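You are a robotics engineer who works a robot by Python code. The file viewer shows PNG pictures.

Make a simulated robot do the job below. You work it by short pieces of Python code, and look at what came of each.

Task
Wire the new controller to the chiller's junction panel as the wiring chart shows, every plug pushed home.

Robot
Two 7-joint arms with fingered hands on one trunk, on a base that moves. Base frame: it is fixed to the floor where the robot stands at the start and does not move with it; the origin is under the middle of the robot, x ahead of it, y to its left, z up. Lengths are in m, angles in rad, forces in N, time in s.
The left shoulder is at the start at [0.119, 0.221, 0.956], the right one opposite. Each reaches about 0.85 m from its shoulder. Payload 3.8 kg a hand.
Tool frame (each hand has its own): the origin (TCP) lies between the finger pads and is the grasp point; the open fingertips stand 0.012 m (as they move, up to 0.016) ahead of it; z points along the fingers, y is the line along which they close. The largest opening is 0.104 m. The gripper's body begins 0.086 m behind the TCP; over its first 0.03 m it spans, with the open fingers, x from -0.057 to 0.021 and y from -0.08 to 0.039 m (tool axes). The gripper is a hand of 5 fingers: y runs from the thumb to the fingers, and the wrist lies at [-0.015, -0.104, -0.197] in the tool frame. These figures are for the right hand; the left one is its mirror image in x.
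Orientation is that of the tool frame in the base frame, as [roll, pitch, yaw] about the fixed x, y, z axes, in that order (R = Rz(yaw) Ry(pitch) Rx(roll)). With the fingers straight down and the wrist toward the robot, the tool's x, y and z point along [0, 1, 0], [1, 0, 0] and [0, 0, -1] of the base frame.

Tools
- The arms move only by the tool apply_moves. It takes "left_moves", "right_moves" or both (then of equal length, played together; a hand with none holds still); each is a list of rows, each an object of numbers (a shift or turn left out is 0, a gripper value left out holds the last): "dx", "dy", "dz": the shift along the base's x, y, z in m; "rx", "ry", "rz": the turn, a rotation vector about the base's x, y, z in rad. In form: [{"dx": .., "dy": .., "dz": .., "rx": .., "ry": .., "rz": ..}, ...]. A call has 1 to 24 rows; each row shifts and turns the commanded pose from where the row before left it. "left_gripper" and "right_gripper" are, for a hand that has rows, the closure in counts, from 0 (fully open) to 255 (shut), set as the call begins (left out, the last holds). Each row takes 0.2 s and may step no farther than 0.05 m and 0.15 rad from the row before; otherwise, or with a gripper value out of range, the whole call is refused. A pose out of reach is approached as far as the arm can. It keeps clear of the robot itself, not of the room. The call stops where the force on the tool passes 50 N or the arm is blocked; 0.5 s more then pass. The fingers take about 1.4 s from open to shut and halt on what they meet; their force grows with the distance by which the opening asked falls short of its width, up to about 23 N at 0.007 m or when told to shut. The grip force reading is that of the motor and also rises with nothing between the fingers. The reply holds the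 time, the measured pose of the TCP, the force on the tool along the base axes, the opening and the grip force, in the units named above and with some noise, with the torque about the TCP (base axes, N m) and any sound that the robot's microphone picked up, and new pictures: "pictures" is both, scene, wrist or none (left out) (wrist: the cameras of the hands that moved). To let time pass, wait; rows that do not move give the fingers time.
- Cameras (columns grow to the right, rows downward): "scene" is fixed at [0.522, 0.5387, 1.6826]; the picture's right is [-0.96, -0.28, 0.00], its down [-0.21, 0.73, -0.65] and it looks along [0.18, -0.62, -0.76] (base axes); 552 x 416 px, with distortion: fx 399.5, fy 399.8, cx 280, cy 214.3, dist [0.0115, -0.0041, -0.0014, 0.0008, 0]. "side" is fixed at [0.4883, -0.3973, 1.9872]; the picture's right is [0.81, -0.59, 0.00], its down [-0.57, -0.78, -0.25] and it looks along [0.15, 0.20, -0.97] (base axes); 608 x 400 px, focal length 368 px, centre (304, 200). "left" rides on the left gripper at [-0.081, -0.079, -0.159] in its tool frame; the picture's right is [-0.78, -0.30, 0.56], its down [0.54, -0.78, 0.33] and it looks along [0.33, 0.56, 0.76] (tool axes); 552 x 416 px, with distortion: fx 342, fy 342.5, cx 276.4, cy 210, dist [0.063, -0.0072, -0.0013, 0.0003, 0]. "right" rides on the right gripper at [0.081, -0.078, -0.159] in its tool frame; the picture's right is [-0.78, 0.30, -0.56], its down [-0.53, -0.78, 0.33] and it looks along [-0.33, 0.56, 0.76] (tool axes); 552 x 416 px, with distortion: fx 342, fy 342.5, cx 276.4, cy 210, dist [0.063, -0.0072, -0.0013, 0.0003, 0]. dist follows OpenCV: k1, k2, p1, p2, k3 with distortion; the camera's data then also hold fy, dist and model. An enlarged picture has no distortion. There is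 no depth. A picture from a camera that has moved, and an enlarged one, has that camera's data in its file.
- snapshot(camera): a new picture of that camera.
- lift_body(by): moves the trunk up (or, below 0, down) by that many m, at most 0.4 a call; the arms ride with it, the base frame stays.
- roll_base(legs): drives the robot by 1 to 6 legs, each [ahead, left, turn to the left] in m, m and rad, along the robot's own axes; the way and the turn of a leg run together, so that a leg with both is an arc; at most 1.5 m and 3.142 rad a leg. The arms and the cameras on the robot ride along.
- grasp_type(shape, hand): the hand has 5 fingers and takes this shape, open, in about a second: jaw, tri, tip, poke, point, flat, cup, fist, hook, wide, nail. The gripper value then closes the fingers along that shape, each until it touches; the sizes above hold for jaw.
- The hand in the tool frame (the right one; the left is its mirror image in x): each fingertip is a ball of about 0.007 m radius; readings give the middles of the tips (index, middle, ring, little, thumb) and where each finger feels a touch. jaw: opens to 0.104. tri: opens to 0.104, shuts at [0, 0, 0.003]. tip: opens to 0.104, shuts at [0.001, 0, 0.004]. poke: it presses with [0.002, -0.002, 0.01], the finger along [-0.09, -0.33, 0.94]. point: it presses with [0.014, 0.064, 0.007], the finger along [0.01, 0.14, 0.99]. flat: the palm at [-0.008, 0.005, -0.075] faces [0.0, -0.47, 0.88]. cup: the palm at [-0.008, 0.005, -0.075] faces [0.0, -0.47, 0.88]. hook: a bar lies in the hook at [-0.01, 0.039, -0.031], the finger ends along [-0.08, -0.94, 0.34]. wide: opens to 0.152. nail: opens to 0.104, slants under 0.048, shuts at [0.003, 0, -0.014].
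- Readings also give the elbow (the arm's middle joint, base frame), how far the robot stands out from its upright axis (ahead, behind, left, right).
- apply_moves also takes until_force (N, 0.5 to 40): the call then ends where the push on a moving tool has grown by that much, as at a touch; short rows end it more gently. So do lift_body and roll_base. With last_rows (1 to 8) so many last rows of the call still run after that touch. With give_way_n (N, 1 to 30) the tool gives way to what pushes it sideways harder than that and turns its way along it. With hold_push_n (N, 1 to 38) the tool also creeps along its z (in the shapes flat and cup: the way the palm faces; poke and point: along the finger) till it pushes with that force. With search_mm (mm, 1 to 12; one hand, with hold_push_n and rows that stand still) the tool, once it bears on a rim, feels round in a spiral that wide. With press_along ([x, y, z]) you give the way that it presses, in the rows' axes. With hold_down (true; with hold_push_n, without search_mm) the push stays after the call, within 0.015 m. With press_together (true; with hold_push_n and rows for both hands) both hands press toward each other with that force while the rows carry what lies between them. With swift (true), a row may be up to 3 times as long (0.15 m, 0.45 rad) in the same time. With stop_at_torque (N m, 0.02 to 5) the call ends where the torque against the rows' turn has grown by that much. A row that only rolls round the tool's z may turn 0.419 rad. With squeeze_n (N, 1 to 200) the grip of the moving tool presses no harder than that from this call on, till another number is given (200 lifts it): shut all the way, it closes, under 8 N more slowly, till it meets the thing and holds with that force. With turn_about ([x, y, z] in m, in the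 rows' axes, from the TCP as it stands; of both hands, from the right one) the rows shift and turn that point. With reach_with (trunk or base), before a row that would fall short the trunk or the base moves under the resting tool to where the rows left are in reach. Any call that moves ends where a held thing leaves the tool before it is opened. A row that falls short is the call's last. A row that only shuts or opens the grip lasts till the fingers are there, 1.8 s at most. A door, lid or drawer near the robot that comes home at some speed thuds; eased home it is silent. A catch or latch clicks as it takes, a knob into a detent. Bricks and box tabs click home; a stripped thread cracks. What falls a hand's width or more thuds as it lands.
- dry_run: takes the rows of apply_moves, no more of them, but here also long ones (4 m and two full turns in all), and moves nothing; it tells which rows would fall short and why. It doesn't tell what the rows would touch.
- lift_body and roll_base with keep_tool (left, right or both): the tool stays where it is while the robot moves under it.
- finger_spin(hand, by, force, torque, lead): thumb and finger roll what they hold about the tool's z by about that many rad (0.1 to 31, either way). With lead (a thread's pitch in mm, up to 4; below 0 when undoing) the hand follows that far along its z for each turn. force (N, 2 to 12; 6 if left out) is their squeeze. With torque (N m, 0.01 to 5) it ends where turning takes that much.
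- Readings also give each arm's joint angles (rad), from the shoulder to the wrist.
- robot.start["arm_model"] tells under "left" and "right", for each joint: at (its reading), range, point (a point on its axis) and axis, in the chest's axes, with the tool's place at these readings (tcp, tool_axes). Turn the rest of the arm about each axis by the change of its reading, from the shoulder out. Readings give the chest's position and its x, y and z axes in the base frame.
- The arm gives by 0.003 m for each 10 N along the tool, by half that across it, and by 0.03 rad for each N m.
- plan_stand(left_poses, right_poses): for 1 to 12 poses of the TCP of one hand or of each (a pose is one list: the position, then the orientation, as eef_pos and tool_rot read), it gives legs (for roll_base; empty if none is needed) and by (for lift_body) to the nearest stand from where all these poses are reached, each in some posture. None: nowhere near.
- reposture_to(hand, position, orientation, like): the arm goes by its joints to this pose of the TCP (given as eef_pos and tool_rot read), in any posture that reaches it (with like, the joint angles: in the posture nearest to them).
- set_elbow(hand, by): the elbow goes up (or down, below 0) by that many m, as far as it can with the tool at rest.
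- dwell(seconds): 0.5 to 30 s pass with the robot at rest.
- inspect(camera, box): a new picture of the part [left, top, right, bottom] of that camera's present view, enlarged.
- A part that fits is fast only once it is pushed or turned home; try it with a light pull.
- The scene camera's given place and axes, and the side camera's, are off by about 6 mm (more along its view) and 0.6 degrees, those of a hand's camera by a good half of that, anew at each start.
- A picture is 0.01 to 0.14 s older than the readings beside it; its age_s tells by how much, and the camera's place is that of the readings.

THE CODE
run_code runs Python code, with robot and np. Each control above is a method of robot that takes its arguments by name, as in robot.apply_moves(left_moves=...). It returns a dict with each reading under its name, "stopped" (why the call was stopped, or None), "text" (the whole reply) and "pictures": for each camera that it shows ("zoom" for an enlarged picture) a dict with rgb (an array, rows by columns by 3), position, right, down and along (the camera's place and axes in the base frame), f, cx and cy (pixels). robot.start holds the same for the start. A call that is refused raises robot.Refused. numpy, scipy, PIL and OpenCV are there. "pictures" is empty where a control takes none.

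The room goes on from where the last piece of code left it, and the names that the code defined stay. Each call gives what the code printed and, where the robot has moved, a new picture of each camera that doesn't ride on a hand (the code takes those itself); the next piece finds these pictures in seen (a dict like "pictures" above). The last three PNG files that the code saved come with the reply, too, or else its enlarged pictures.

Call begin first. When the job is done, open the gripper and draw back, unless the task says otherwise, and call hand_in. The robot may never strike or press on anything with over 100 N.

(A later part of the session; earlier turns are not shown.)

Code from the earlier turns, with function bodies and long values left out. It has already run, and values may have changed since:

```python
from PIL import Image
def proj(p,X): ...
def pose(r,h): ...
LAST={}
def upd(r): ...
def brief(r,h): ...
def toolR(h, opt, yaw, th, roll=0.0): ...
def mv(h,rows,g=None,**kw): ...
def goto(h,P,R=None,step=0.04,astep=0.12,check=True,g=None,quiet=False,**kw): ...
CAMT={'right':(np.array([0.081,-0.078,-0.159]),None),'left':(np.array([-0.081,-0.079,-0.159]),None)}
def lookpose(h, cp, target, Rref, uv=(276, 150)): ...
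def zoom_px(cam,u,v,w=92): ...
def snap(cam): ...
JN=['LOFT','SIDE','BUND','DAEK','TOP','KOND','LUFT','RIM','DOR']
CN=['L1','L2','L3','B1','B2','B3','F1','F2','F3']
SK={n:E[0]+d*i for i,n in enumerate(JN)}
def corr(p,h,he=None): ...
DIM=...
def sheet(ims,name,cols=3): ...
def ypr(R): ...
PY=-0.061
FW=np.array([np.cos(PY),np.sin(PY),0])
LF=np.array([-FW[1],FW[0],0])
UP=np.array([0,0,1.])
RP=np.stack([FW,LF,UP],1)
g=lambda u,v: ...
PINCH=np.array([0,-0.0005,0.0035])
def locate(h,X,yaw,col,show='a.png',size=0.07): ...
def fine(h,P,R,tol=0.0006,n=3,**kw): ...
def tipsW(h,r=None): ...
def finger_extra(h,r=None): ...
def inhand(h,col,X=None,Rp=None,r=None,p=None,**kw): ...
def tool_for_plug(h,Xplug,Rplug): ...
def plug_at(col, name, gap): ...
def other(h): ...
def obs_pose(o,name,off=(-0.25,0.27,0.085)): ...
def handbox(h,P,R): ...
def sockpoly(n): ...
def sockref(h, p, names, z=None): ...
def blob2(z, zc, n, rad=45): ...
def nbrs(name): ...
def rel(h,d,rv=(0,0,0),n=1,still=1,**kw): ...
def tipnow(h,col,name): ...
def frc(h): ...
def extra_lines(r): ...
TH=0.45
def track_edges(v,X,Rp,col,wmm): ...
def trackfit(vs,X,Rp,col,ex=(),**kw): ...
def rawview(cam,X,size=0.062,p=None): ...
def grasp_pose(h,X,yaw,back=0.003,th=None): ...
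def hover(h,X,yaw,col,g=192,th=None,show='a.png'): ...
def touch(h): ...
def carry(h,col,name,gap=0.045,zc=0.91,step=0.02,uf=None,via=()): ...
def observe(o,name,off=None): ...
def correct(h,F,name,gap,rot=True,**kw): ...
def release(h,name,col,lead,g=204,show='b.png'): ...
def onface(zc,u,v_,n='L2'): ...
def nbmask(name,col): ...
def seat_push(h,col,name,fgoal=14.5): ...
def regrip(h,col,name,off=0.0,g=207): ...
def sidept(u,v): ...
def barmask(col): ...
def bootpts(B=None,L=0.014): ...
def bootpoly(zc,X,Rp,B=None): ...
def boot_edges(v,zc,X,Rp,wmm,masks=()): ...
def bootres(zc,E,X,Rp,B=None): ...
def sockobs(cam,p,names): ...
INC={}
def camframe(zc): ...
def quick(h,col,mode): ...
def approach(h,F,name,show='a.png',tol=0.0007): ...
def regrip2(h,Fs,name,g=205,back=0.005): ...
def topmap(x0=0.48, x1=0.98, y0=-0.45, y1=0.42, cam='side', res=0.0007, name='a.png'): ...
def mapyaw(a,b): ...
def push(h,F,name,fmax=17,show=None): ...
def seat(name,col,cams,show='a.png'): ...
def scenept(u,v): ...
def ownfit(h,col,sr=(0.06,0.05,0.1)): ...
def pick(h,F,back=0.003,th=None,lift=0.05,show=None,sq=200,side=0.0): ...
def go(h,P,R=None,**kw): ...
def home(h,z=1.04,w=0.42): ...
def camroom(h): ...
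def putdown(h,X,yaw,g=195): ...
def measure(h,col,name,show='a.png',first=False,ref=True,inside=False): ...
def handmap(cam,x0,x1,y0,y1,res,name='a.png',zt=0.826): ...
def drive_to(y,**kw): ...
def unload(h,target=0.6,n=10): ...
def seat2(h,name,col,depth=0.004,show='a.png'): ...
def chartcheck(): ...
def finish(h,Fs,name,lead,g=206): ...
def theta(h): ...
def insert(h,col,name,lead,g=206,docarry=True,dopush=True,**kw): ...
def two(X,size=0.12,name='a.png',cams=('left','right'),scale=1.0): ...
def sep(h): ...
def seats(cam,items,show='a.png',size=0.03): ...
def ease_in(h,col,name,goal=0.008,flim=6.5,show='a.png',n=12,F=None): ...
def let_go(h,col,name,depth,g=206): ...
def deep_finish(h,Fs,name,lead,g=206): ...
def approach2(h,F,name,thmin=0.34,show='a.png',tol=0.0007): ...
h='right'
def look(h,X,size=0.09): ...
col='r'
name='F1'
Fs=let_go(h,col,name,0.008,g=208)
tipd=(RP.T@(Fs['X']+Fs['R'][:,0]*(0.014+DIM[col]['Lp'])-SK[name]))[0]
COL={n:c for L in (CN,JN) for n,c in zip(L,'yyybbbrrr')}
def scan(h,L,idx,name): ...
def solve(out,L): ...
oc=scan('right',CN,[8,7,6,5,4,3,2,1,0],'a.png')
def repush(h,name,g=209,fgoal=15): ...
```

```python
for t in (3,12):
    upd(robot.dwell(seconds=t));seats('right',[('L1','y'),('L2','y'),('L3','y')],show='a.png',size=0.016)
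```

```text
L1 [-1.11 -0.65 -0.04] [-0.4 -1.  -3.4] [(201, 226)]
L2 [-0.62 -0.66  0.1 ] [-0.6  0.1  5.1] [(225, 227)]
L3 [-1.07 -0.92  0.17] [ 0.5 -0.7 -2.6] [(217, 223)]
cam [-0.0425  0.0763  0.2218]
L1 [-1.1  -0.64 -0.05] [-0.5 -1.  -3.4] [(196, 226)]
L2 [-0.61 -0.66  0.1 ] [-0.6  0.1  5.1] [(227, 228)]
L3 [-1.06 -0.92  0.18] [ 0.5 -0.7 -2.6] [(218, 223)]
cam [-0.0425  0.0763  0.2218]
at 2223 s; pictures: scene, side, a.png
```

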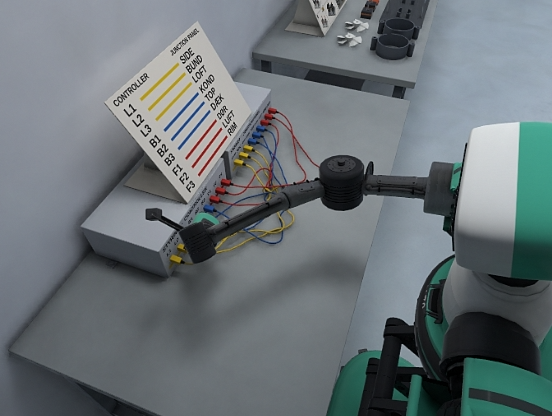

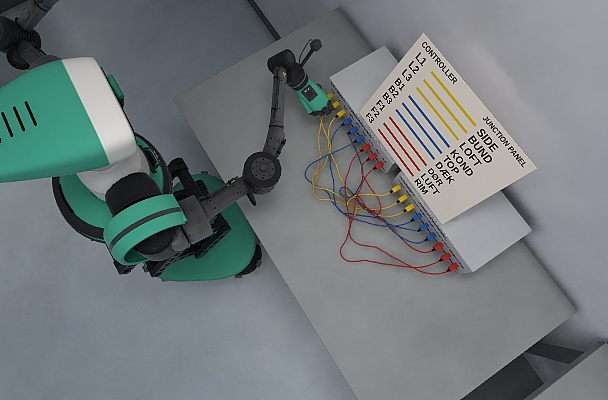

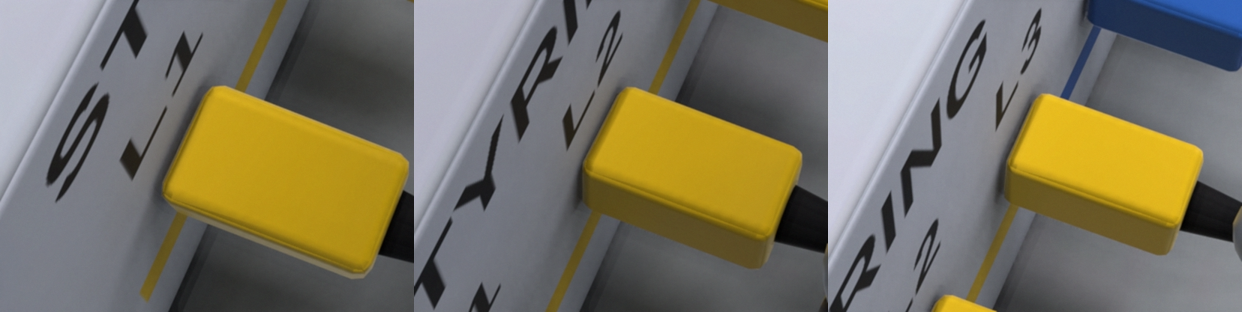

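```python
h='right';P0,R0=pose(LAST,h)
cp=SK['L2']-0.003*FW+0.085*LF+0.235*UP
Rt=toolR(h,'A',PY,0.20);P=cp-Rt@CAMT[h][0];print(RP.T@(P-SK['L2']))
goto(h,P,Rt,step=0.012,astep=0.06);r=mv(h,[{},{}]);print(camroom(h))
p=snap(h);print('cam',RP.T@(np.array(corr(p,h)['position'])-SK['L2']))
ims=[]
for n in ['L1','L2','L3','B1']:
    z=rawview(h,SK[n]-0.002*FW+0.004*UP,size=0.016,p=p)['z'];ims.append(Image.fromarray(np.clip(np.asarray(z['rgb'])*1.4,0,255).astype('uint8')))
sheet(ims,'a.png',cols=2)
```

```text
[-0.0517  0.0064  0.0638]
t=2224.7 right pos=[0.8896, 0.0469, 0.935] rot=[-3.139, -0.205, -0.059] F=[-0.4, -0.5, 0.5] gap=0.0184 ff=0.1 stop=None 
   err 0.0015 0.0061 q [1.672, -0.152, -1.473, 0.602, 0.841, -1.874, 2.283] elbow [0.5704, -0.0322, 1.1225]
0.082
cam [-0.0024  0.0793  0.2325]
at 2225 s; pictures: scene, side, a.png
```

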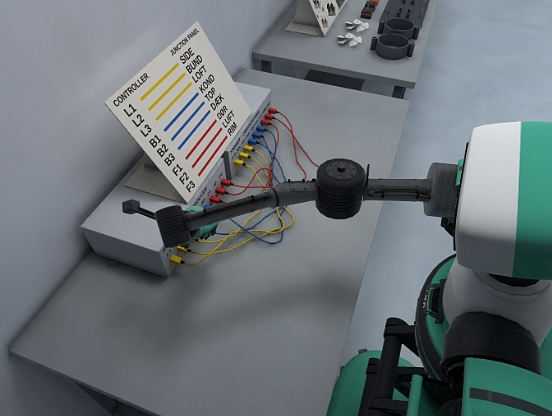

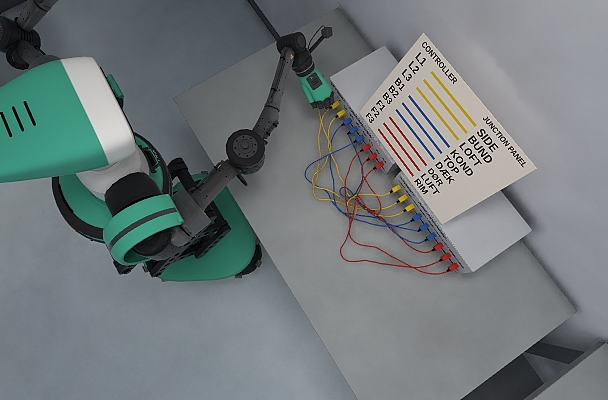

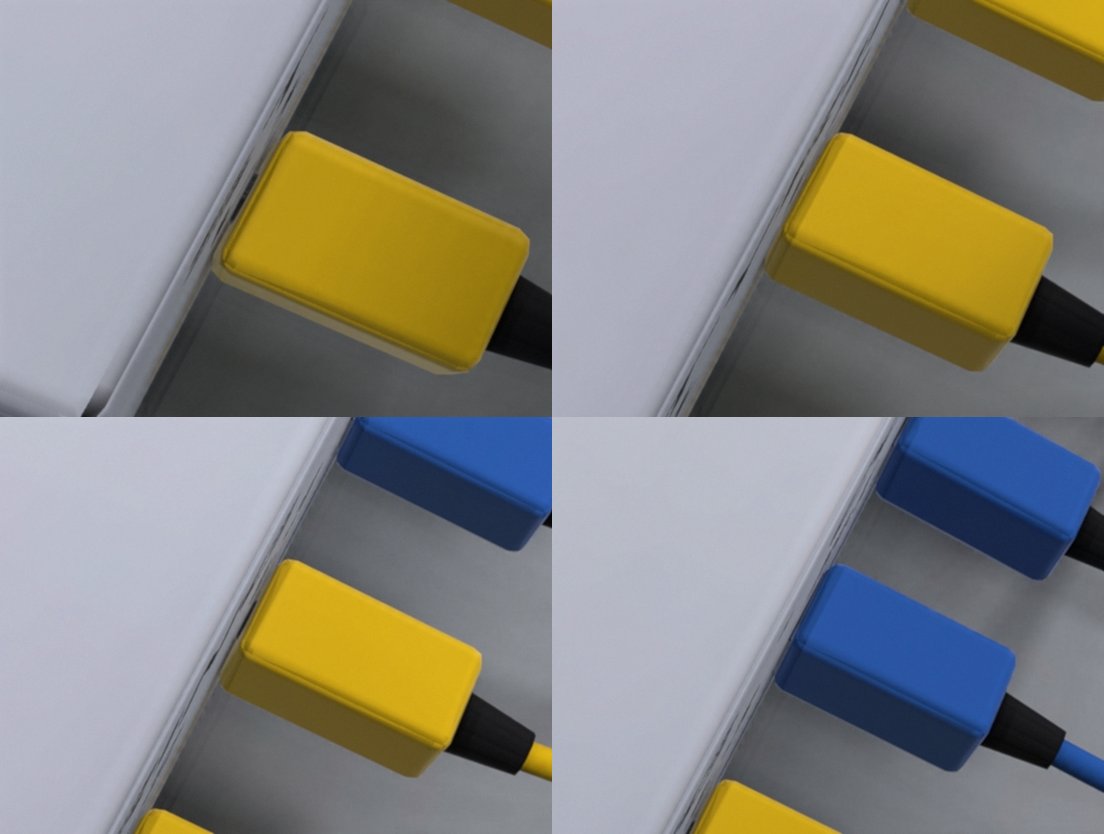

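```python
for n in ['L1','L3','B1']:
    print('==',n);repush('right',n,g=212)
seats('right',[('L3','y'),('B1','b'),('B2','b')],show='a.png')
```

```text
== L1
 regrip err [0.9 0.3 0.1] [0.8 1.4 2. ] ['right_touch: [[-0.0008, 0.0295, -0.0093], -, -, -, -]']
 closed 0.0125 10.4 [-0.7 -1.2  0.3] ['right_touch: [[0.0008, 0.0074, 0.0036], -, -, -, [0.0015, -0.0082, 0.0015]]']
 hard [ 1.1 23.   1.3] 23.1 [-1.9 -0.7  0.2] []
 push ['10.3:6', '11.1:12', '11.1:12', '11.6:16'] [-16.2   0.3   1.2]
 open from [-5.7  0.6  0. ] 0.0201 [-1.5  0.6 -0.8] ['right_touch: [[-0.002, 0.0305, -0.015], -, -, -, -]'] []
== L3
 regrip err [ 0.6  0.1 -0.4] [0.9 0.3 1.3] ['right_touch: [[-0.0019, 0.0293, -0.0145], -, -, -, [-0.0013, -0.028, -0.0043]]']
 closed 0.0091 11.4 [ 0.2 -2.2  0.3] ['right_touch: [[0.0007, 0.0067, 0.0045], -, -, -, [0.0007, -0.0082, 0.0026]]']
 hard [ 0.9 22.8  2. ] 22.8 [-0.8 -1.5  0.2] []
 push ['9.5:3', '8.7:8', '8.9:12', '9.2:14', '9.3:16'] [-15.8  -2.1   0.6]
 open from [-4.5 -2.3  0.5] 0.0177 [-0.1  0.2  0.4] ['right_touch: [[-0.0002, 0.0287, -0.0089], -, -, -, [0.0002, -0.0281, -0.0036]]'] []
== B1
 regrip err [ 0.2 -0.  -0.7] [0.3 0.6 1.4] ['right_touch: [[-0.0019, 0.0291, -0.012], -, -, -, -]']
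 closed 0.0117 11.4 [-1.4  1.  -0.7] ['right_touch: [[0.0026, 0.0071, 0.0038], -, -, -, [0.0014, -0.0066, 0.0037]]']
 hard [ 2.3 23.6  2.5] 23.1 [-1.6  0.6  0.3] []
 push ['15.9:5', '15.7:8', '16.7:12', '16.7:14', '16.8:16'] [-15.7   0.2  -0.2]
 open from [-4.8  0.6 -0.1] 0.0151 [ 1.4 -0.6  0.5] ['right_touch: [-, -, -, -, [-0.001, -0.0273, -0.0035]]'] []
L3 [ 2.22 -0.38 -0.12] [-0.1 -0.3  4.5] [(222, 230)]
B1 [ 2.13 -0.32  0.02] [-0.8  0.4  1.6] [(225, 227)]
B2 [ 1.76 -0.81  0.16] [ 0.8 -0.  -2.3] [(204, 212)]
cam [-0.0394  0.078   0.223 ]
at 2295 s; pictures: scene, side, a.png
```

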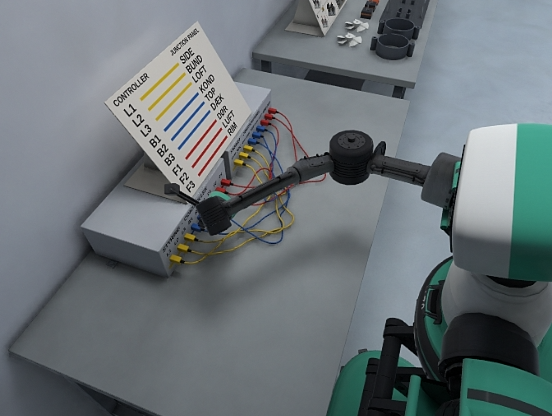

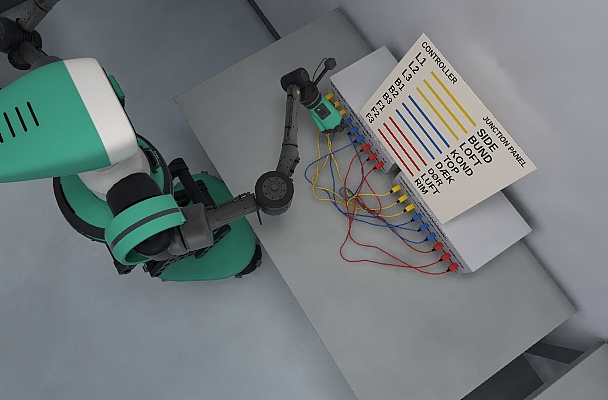

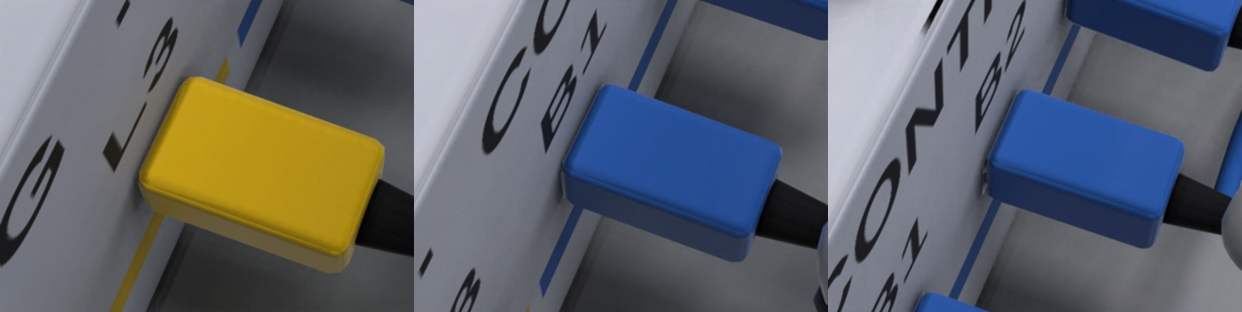

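```python
for n in ['B2','B3','F1','F2','F3']:
    print('==',n);repush('right',n,g=212,fgoal=16)
oc=scan('right',CN,[8,7,6,5,4,3,2,1],'a.png');xc=solve(oc,CN)
```

```text
== B2
 regrip err [-0.1 -0.7  1. ] [0.2 0.4 1. ] ['right_touch: [[-0.0021, 0.0291, -0.0122], -, -, -, -]']
   [-0.   0.   0.3] ['right_touch: [[-0.0019, 0.0285, -0.0103], -, -, -, -]']
 closed 0.0071 11.0 [-3.1 -1.   0.7] ['right_touch: [[0.0011, 0.0079, 0.0053], -, -, -, [0.0, -0.0079, 0.0026]]']
 hard [ 1.3 24.5  0.8] 23.3 [-1.6 -1.1 -0.4] []
 push ['14.0:5', '14.5:7', '16.3:12', '15.8:16', '15.8:17'] [-16.9  -0.9   0. ]
 open from [-5.4 -0.3 -0.1] 0.0186 [-0.2  0.5  1.5] ['right_touch: [[-0.0015, 0.03, -0.0077], -, -, -, [-0.0004, -0.029, -0.0051]]'] []
== B3
 regrip err [-0.9 -0.7  0.2] [0.1 1.6 2.9] ['right_touch: [[-0.0017, 0.028, -0.0058], -, -, -, -]']
   [ 0.2 -0.8 -0.2] ['right_touch: [[-0.0019, 0.0284, -0.0061], -, -, -, [-0.0027, -0.0292, -0.0051]]']
 closed 0.0106 10.9 [-1.6 -0.3 -0.9] ['right_touch: [[0.0006, 0.0067, 0.0042], -, -, -, [0.0005, -0.0084, 0.0031]]']
 hard [ 1.7 24.3  1.1] 23.4 [-2.2 -0.2  0.2] []
 push ['13.4:6', '14.9:12', '15.0:13', '15.3:16', '14.8:17'] [-17.3  -0.6  -0.1]
 open from [-5.9  0.5  0.1] 0.0177 [-0.4  0.2  1.5] ['right_touch: [[-0.0007, 0.0302, -0.0076], -, -, -, [0.0001, -0.0289, -0.005]]'] []
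== F1
 regrip err [-1.5  0.4 -1. ] [0.3 0.6 1.6] ['right_touch: [[-0.0017, 0.0305, -0.0134], -, -, -, -]']
   [0.1 0.7 1.2] []
 closed 0.0107 10.7 [-1.4  0.7 -0.4] ['right_touch: [[0.0027, 0.0073, 0.0047], -, -, -, [-0.0006, -0.008, 0.0028]]']
 hard [ 1.1 23.7  0.1] 23.5 [-3.   2.3  0.6] []
  relax [-2.1  0.8  0.9]
 push ['15.2:4', '15.2:9', '16.0:14', '16.1:16', '16.3:17'] [-16.7   0.8  -0.2]
 open from [-5.4  1.4 -0.8] 0.0165 [ 1.2 -0.6  0.9] ['right_touch: [-, -, -, -, [-0.0006, -0.0275, -0.0038]]'] []
== F2
 regrip err [-0.6 -0.2  1.7] [-0.1  0.7  0.8] ['right_touch: [[-0.0025, 0.0279, -0.0089], -, -, -, -]']
   [ 1.2  0.2 -0.1] ['right_touch: [[-0.0015, 0.028, -0.0068], -, -, -, -]']
 closed 0.0073 11.1 [-0.   0.7  0.7] ['right_touch: [[0.0011, 0.0065, 0.0045], -, -, -, [0.0006, -0.0086, 0.0041]]']
 hard [ 1.5 23.2  1. ] 22.7 [-1.5  1.5  0.4] []
 push ['13.0:7', '13.5:9', '15.3:12', '15.6:16'] [-16.2   1.7   0.4]
 open from [-5.4  0.6 -0.6] 0.0195 [1.2 0.5 1.6] ['right_touch: [[-0.0011, 0.0288, -0.008], -, -, -, [-0.0006, -0.0295, -0.0034]]'] []
== F3
 regrip err [ 1.6 -0.1  3.2] [-0.   0.4 -0.1] []
   [-0.9  0.5 -0.6] []
 closed 0.0076 11.2 [-1.1  0.1 -0.2] ['right_touch: [[0.0013, 0.0065, 0.0033], -, -, -, [-0.0005, -0.0085, 0.0024]]']
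 hard [ 0.2 22.4  1.6] 23.4 [-1.4 -0.4  0.2] []
 push ['14.0:5', '14.5:9', '14.3:14', '14.4:15', '14.8:17'] [-16.7   0.1   0. ]
 open from [-6.2  0.7 -0.1] 0.0205 [-0.1 -2.   1.2] ['right_touch: [-, -, -, -, [0.0001, -0.0293, -0.0054]]'] []
{'L1': 0.75, 'L2': 0.57, 'L3': 0.66, 'B1': 0.5, 'B2': 0.45, 'B3': 0.46, 'F1': 0.32, 'F2': 0.3, 'F3': 0.29} slope 0.07 res 0.03
at 2426 s; pictures: scene, side, a.png
```

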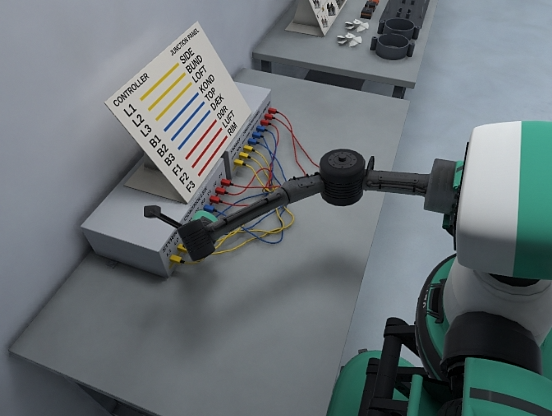

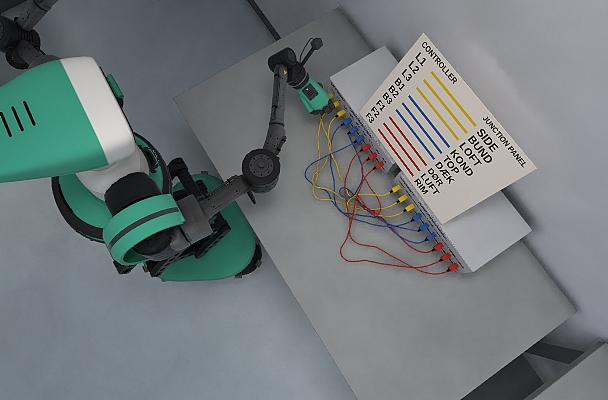

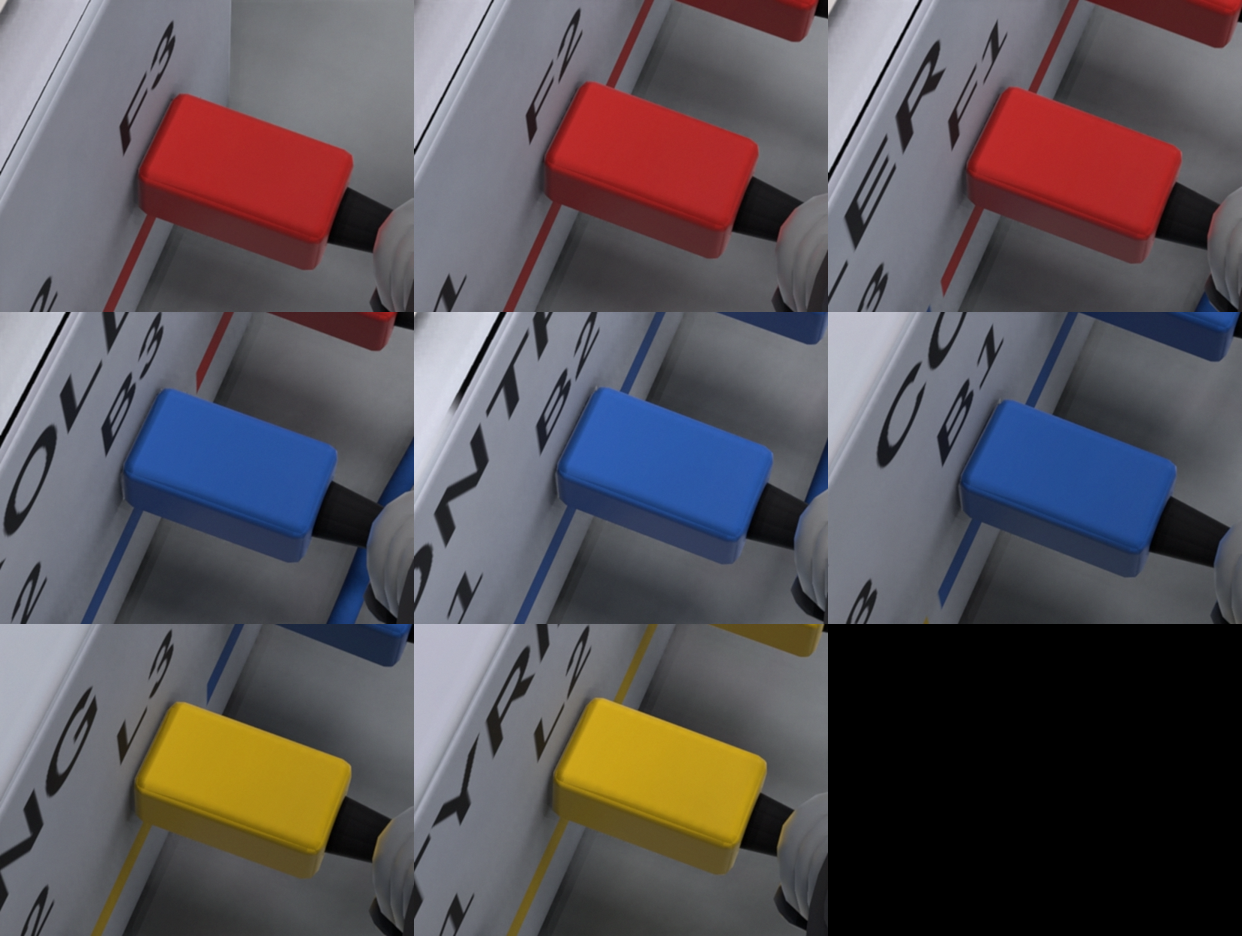

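```python
home('right',z=1.0,w=0.33)
drive_to(-0.06)
R=toolR('right','A',PY,TH);goto('right',SK['LOFT']-0.10*FW+0.09*UP,R,quiet=True)
oj=scan('right',JN,[1,3],'b.png');print([(JN[i],JN[k],round(float(d),2)) for i,k,d,q in oj])
for n in ['LOFT','SIDE','BUND','DAEK','TOP']:
    print('==',n);repush('right',n,g=212,fgoal=16)
seats('right',[('DAEK','b'),('TOP','b'),('KOND','b')],show='a.png')
```

```text
base [0.2301, -0.0593, -0.063] None []
[('SIDE', 'LOFT', -1.14), ('SIDE', 'SIDE', -2.03), ('SIDE', 'BUND', -1.44), ('DAEK', 'BUND', -0.45), ('DAEK', 'DAEK', 0.14), ('DAEK', 'TOP', -0.19)]
== LOFT
 regrip err [-0.9  1.8  0.4] [ 0.5 -0.3 -0.2] []
   [ 1.2  0.1 -0.2] []
 closed 0.0095 11.1 [-1.7 -0.8  0.3] ['right_touch: [[0.0022, 0.0082, 0.005], -, -, -, [0.0, -0.0068, 0.0032]]']
 hard [ 1.3 22.2  0.6] 23.6 [ 0.  -0.3  0.1] []
 push ['10.2:5', '10.6:9', '10.3:12', '10.8:15', '11.4:17'] [-16.8  -1.2   0.7]
 open from [-5.1 -0.5  0.2] 0.0172 [0.6 1.  0.2] ['right_touch: [[-0.0013, 0.0286, -0.0107], -, -, -, -]'] []
== SIDE
 regrip err [-0.3  0.6  1. ] [ 0.4  0.  -0.6] []
   [ 0.  -0.  -0.3] ['right_touch: [[-0.0022, 0.0295, -0.0116], -, -, -, -]']
 closed 0.0081 11.2 [ 0.2 -0.4  0.2] ['right_touch: [[0.0013, 0.0071, 0.0039], -, -, -, [-0.0003, -0.0079, 0.0036]]']
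 hard [ 1.3 23.   1.5] 23.2 [-2.1 -1.1  0.1] []
 push ['9.3:4', '8.8:8', '11.4:13', '11.3:15', '11.6:18'] [-17.8   1.   -0.7]
 open from [-5.6  0.7  0. ] 0.02 [ 0.2 -0.5  0.5] ['right_touch: [[-0.0001, 0.0286, -0.0034], -, -, -, [0.0005, -0.0282, -0.0042]]'] []
== BUND
 regrip err [0.2 1.9 0.4] [-0.2 -0.8  1.7] ['right_touch: [[-0.0016, 0.029, -0.0091], -, -, -, [-0.001, -0.0277, -0.005]]']
   [-0.4 -1.1 -0.3] ['right_touch: [[-0.0024, 0.0283, -0.0093], -, -, -, -]']
 closed 0.0104 10.8 [-0.9  0.4 -0.4] ['right_touch: [[0.0013, 0.0061, 0.0035], -, -, -, [-0.0003, -0.0085, 0.003]]']
 hard [ 1.  23.  -0.1] 23.9 [-3.1  0.1 -0.2] []
 push ['10.9:7', '11.2:8', '11.8:12', '12.2:15', '12.4:16'] [-16.5   1.1   0. ]
 open from [-5.8  1.6  1.3] 0.018 [0.1 0.2 0.3] ['right_touch: [[-0.002, 0.0278, -0.0132], -, -, -, [0.0002, -0.0292, -0.0041]]'] []
== DAEK
 regrip err [-0.2  0.   0.9] [ 0.5 -1.3  0.1] ['right_touch: [-, -, -, -, [-0.0009, -0.0284, -0.0035]]']
 closed 0.0076 10.4 [ 0.1 -0.6  0.1] ['right_touch: [[0.0012, 0.008, 0.0035], -, -, -, [-0.0002, -0.0078, 0.0034]]']
 hard [ 1.3 24.3  1.2] 22.9 [-0.1 -1.3 -0.6] []
 push ['14.4:5', '14.9:10', '14.7:12', '14.9:13', '15.1:17'] [-17.2   2.3   0.9]
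 open from [-5.8  0.3  0.5] 0.0192 [-0.4 -1.3  2.1] ['right_touch: [[-0.0018, 0.0297, -0.0142], -, -, -, [0.0001, -0.0276, -0.0041]]'] []
== TOP
 regrip err [-0.7  0.7  1.7] [0.2 0.3 0.5] ['right_touch: [[-0.0013, 0.0282, -0.0085], -, -, -, -]']
   [-0.9 -1.2 -1.1] ['right_touch: [[-0.0016, 0.0286, -0.0072], -, -, -, -]']
 closed 0.0079 10.9 [0.5 1.6 0.2] ['right_touch: [[0.0016, 0.0073, 0.0042], -, -, -, [0.0003, -0.0077, 0.0023]]']
 hard [ 1.7 23.5 -0.4] 22.3 [-1.4  1.4 -0.2] []
 push ['13.9:5', '15.7:9', '15.9:12', '15.3:15', '17.5:14', '17.6:16', '17.5:17'] [-16.5   1.8   0.6]
 open from [-6.   2.4 -1. ] 0.019 [0.4 0.9 1.8] ['right_touch: [[-0.0022, 0.0277, -0.0087], -, -, -, [-0.0007, -0.0301, -0.0051]]'] []
DAEK [ 1.04 -0.42 -0.12] [-0.1 -0.7  3.1] [(222, 229)]
TOP [ 0.76 -0.85  0.09] [1.1 0.3 0.7] [(217, 226)]
KOND [ 0.84 -0.53  0.03] [ 0.2 -0.9 -2.7] [(209, 224)]
cam [-0.039   0.0756  0.2204]
at 2562 s; pictures: scene, side, b.png, a.png
```

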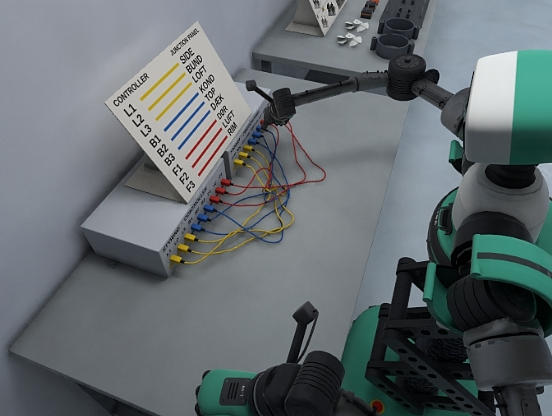

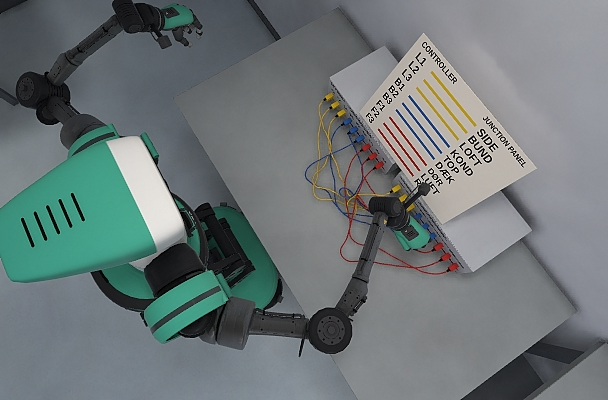

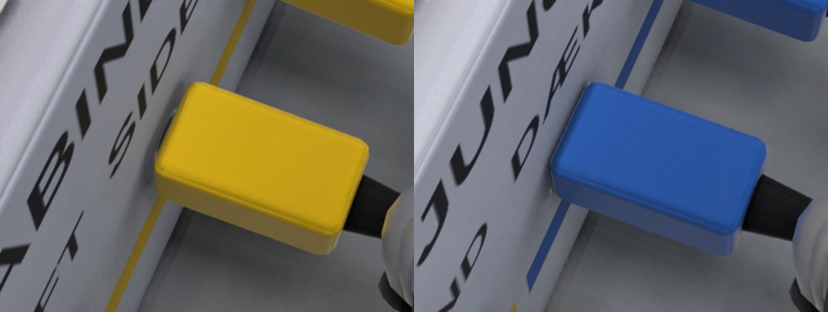

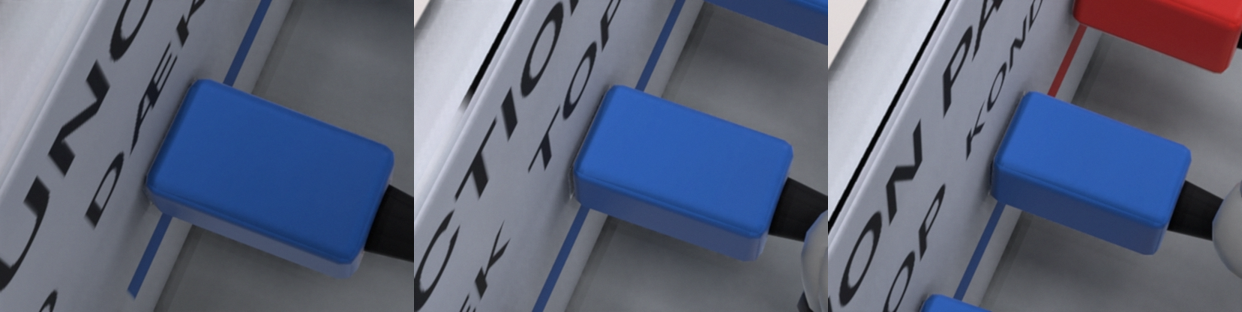

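```python
drive_to(-0.18,keep_tool='right')
for n in ['KOND','LUFT','RIM','DOR']:
    print('==',n);repush('right',n,g=212,fgoal=16)
oj=scan('right',JN,[8,7,6,5,4,3,2,1,0],'a.png');xj=solve(oj,JN)
```

```text
base [0.2221, -0.1843, -0.059] None []
== KOND
 regrip err [0.7 1.3 2.3] [-0.3 -0.8  0.9] ['right_touch: [-, -, -, -, [-0.0009, -0.0283, -0.0033]]']
   [-0.3 -0.  -0.4] ['right_touch: [[-0.0015, 0.03, -0.0099], -, -, -, [-0.0017, -0.0287, -0.005]]']
 closed 0.0085 11.4 [-1.9  0.3  0.4] ['right_touch: [[0.0023, 0.007, 0.0038], -, -, -, [-0.0004, -0.0091, 0.0033]]']
 hard [ 1.5 25.   0. ] 22.8 [-1.9  0.9  0.2] []
 push ['13.5:5', '13.2:9', '13.7:11', '14.5:16', '14.7:17'] [-17.5   1.    0.2]
 open from [-6.3  2.1  0.7] 0.0166 [ 1.3 -0.4  1.2] ['right_touch: [[-0.0017, 0.0304, -0.0135], -, -, -, [0.0003, -0.03, -0.0052]]'] []
== LUFT
 regrip err [-0.1 -0.   0.6] [0.8 0.6 1.2] ['right_touch: [[-0.0024, 0.0285, -0.0086], -, -, -, -]']
 closed 0.0099 11.3 [ 0.2  0.6 -0.3] ['right_touch: [[0.0006, 0.0068, 0.003], -, -, -, [0.0004, -0.0087, 0.004]]']
 hard [ 1.  24.1  0.9] 22.8 [-0.3 -0.3  0.4] []
 push ['14.9:4', '16.0:8', '16.2:11', '16.3:17'] [-16.8   2.   -0.7]
 open from [-5.4  2.3 -0.3] 0.0176 [ 0.  -0.8  2.4] ['right_touch: [[-0.0025, 0.0288, -0.0095], -, -, -, [-0.0002, -0.0289, -0.0035]]'] []
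== RIM
 regrip err [2.  0.2 0.3] [0.1 0.1 1.5] ['right_touch: [[-0.0021, 0.0287, -0.0106], -, -, -, -]']
   [-1.9 -0.4  0.2] ['right_touch: [[-0.002, 0.0276, -0.0088], -, -, -, [-0.0011, -0.0299, -0.0044]]']
 closed 0.0117 10.9 [-0.4  0.6  0.8] ['right_touch: [[0.0, 0.0076, 0.0032], -, -, -, [0.0003, -0.0067, 0.0031]]']
 hard [ 1.3 23.6  0.7] 23.2 [-1.4  1.   0.3] []
 push ['15.6:4', '15.9:9', '15.6:13', '15.7:15', '16.1:17'] [-16.6   3.6   1.3]
 open from [-4.7  0.2  0.4] 0.0195 [0.1 0.5 0.9] ['right_touch: [[-0.0019, 0.0298, -0.0103], -, -, -, [-0.0001, -0.0276, -0.0043]]'] []
== DOR
 regrip err [-1.5  1.2  1.6] [-0.5 -0.6  0.6] []
   [ 0.6 -0.4 -0.3] []
 closed 0.0091 10.8 [ 0.5 -0.6  0. ] ['right_touch: [[0.001, 0.0059, 0.0042], -, -, -, [-0.0003, -0.0097, 0.003]]']
 hard [ 0.3 23.6  2. ] 23.0 [ 0.5  0.7 -0.4] []
 push ['14.0:3', '14.3:8', '14.8:10', '15.7:15', '16.2:18'] [-17.7   2.1   0.1]
 open from [-5.7  2.9  0.7] 0.0211 [ 0.4 -1.4  0.6] ['right_touch: [-, -, -, -, [0.0002, -0.0292, -0.0054]]'] []
{'LOFT': 0.05, 'SIDE': 0.06, 'BUND': -0.1, 'DAEK': 0.06, 'TOP': -0.3, 'KOND': -0.06, 'LUFT': 0.01, 'RIM': -0.02, 'DOR': 0.09} slope 0.04 res 0.03
at 2670 s; pictures: scene, side, a.png
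```

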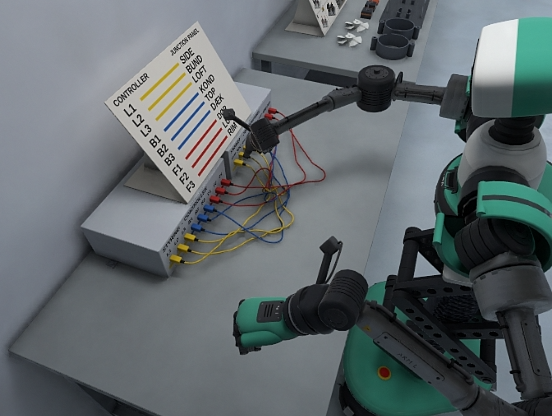

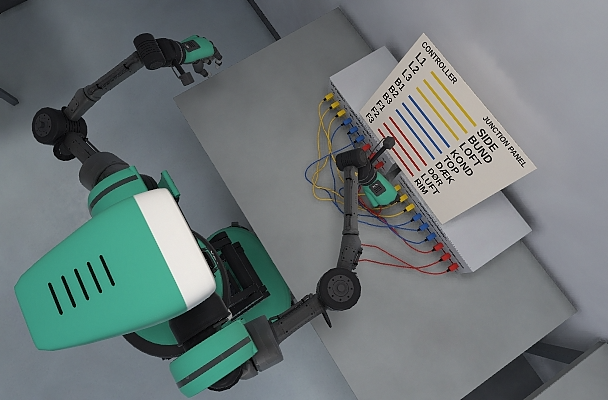

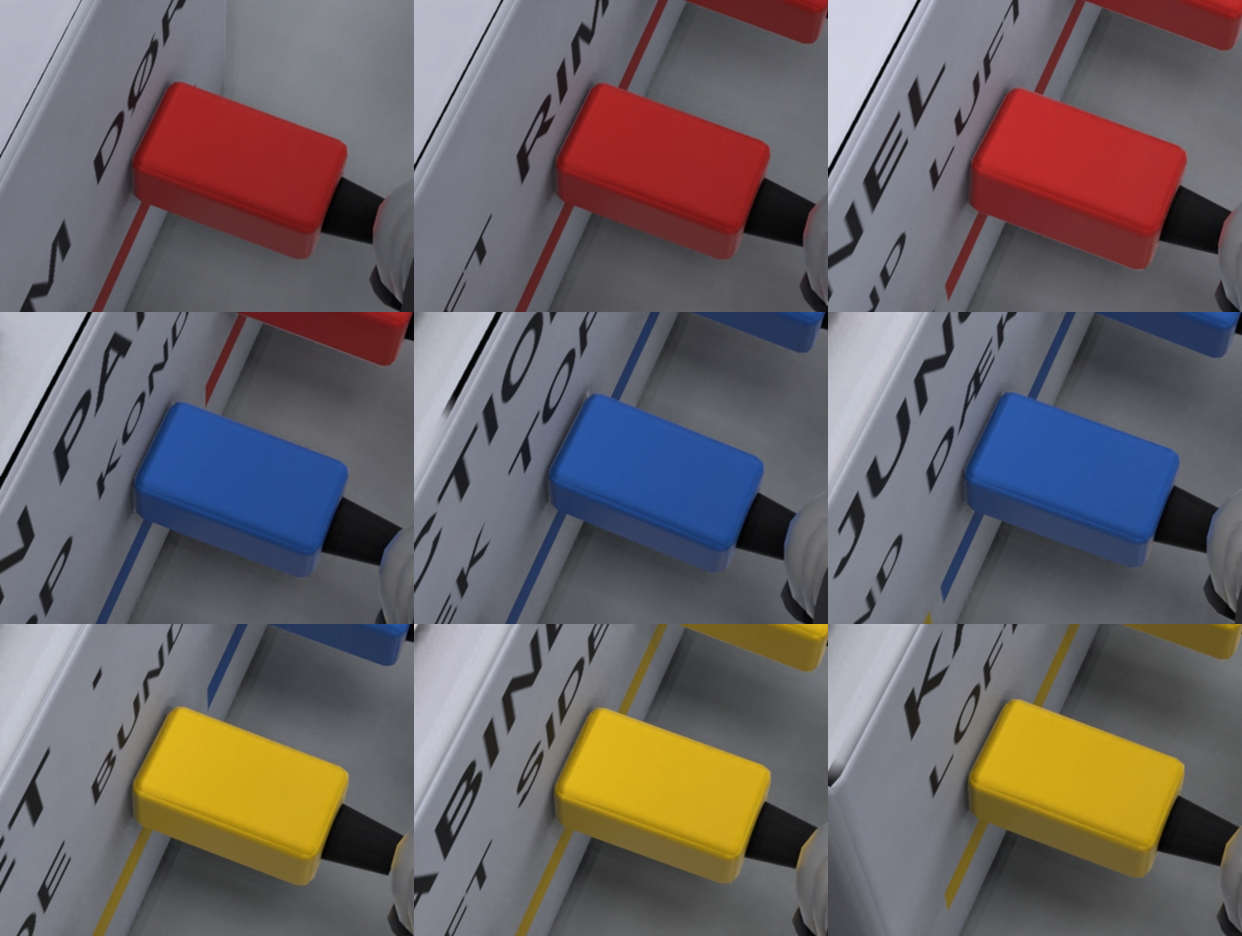

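```python
upd(robot.dwell(seconds=30));upd(robot.dwell(seconds=30))
oj2=scan('right',JN,[1,3,5,7],'c.png');xj2=solve(oj2,JN)
home('right',z=1.04,w=0.52);home('left',w=0.50)
topmap(0.58,0.98,-0.66,0.14,res=0.0005,name='a.png')
z=robot.inspect(camera='side',box=[355,25,545,230])['pictures']['zoom'];im=Image.fromarray(np.asarray(z['rgb']).astype('uint8')).rotate(55,expand=True,resample=Image.BICUBIC);im.save('b.png')
```

```text
{'LOFT': 0.46, 'SIDE': 0.33, 'BUND': 0.1, 'DAEK': 0.1, 'TOP': -0.3, 'KOND': -0.19, 'LUFT': -0.27, 'RIM': -0.39, 'DOR': -0.37} slope 0.12 res 0.01
at 2741 s; pictures: scene, side, c.png, a.png, b.png
```

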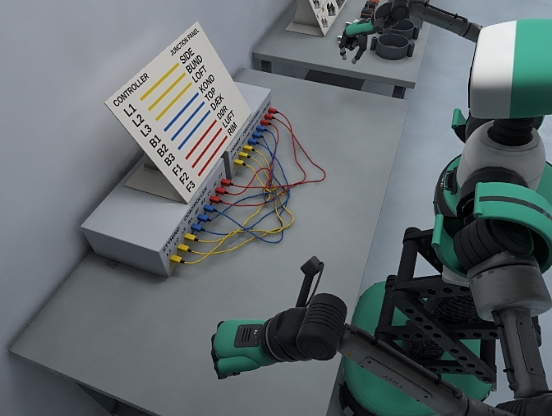

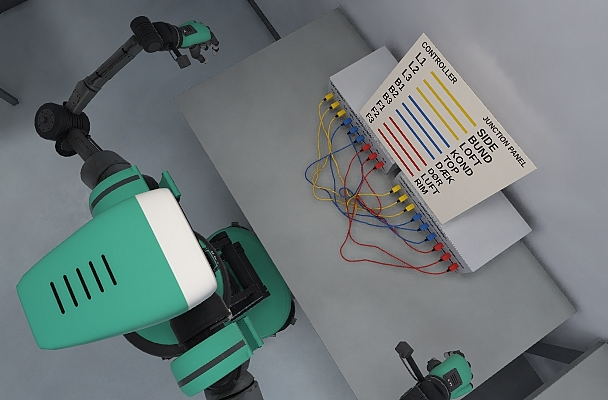

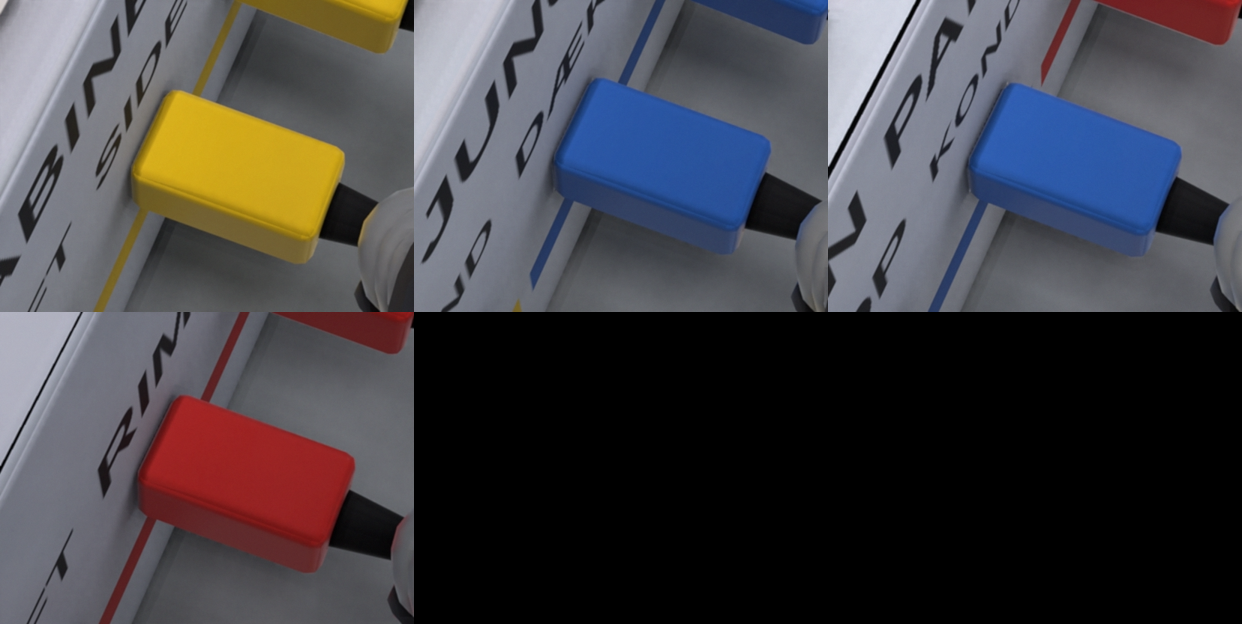

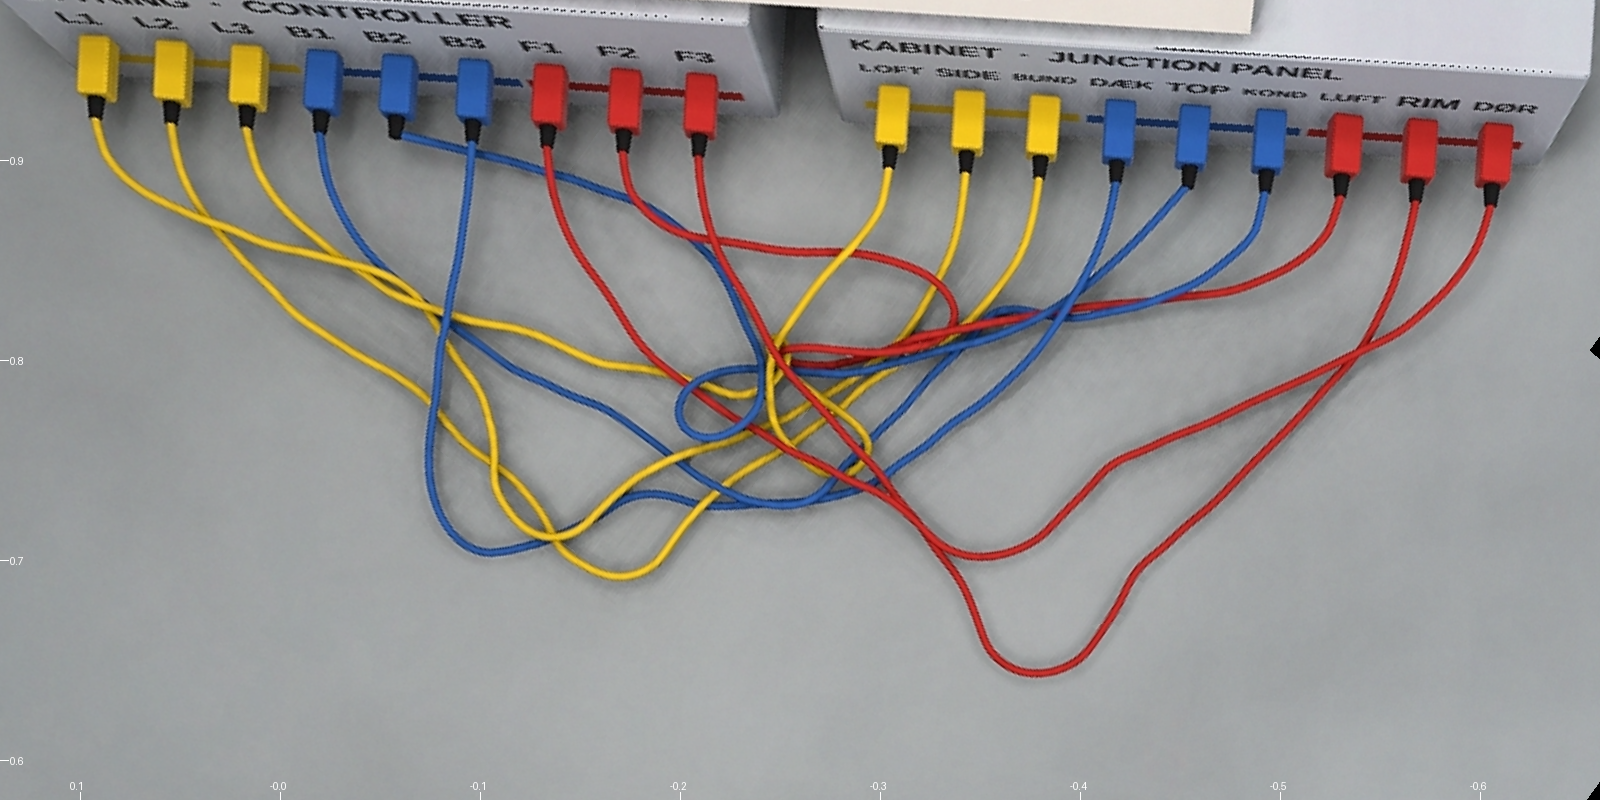

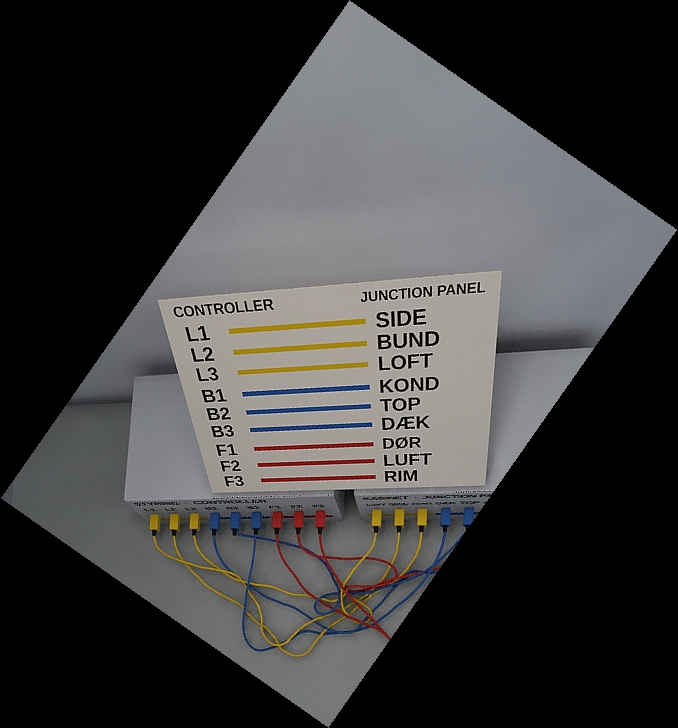

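```python
h='right';R=toolR(h,'A',np.radians(60),0.45)
def over(h,T,hgt=0.26):
    P,Rl=lookpose(h,np.array(T)+[-0.05,0.0,hgt],T,toolR(h,'A',np.radians(70),0.45),uv=(200,140));return P,Rl
P,Rl=over(h,[0.79,-0.275,0.835]);print(P)
goto(h,P+[0,0,0.03],Rl,quiet=True);goto(h,P,Rl,quiet=True);r=mv(h,[{},{}])
p=snap(h);z=rawview(h,[0.79,-0.275,0.835],size=0.20,p=p)['z'];Image.fromarray(np.clip(np.asarray(z['rgb'])*1.3,0,255).astype('uint8')).resize((1104,832),Image.LANCZOS).save('a.png')
handmap(h,0.71,0.87,-0.39,-0.17,0.0002,'b.png',zt=0.832)
uv=proj(snap('side'),[0.835,-0.06,0.83])[0];z=zoom_px('side',uv[0],uv[1],70);Image.fromarray(np.clip(np.asarray(z['rgb'])*1.4,0,255).astype('uint8')).resize((912,600),Image.LANCZOS).save('c.png')
```

```text
[ 0.7056 -0.3188  0.9086]
at 2745 s; pictures: scene, side, a.png, b.png, c.png
```

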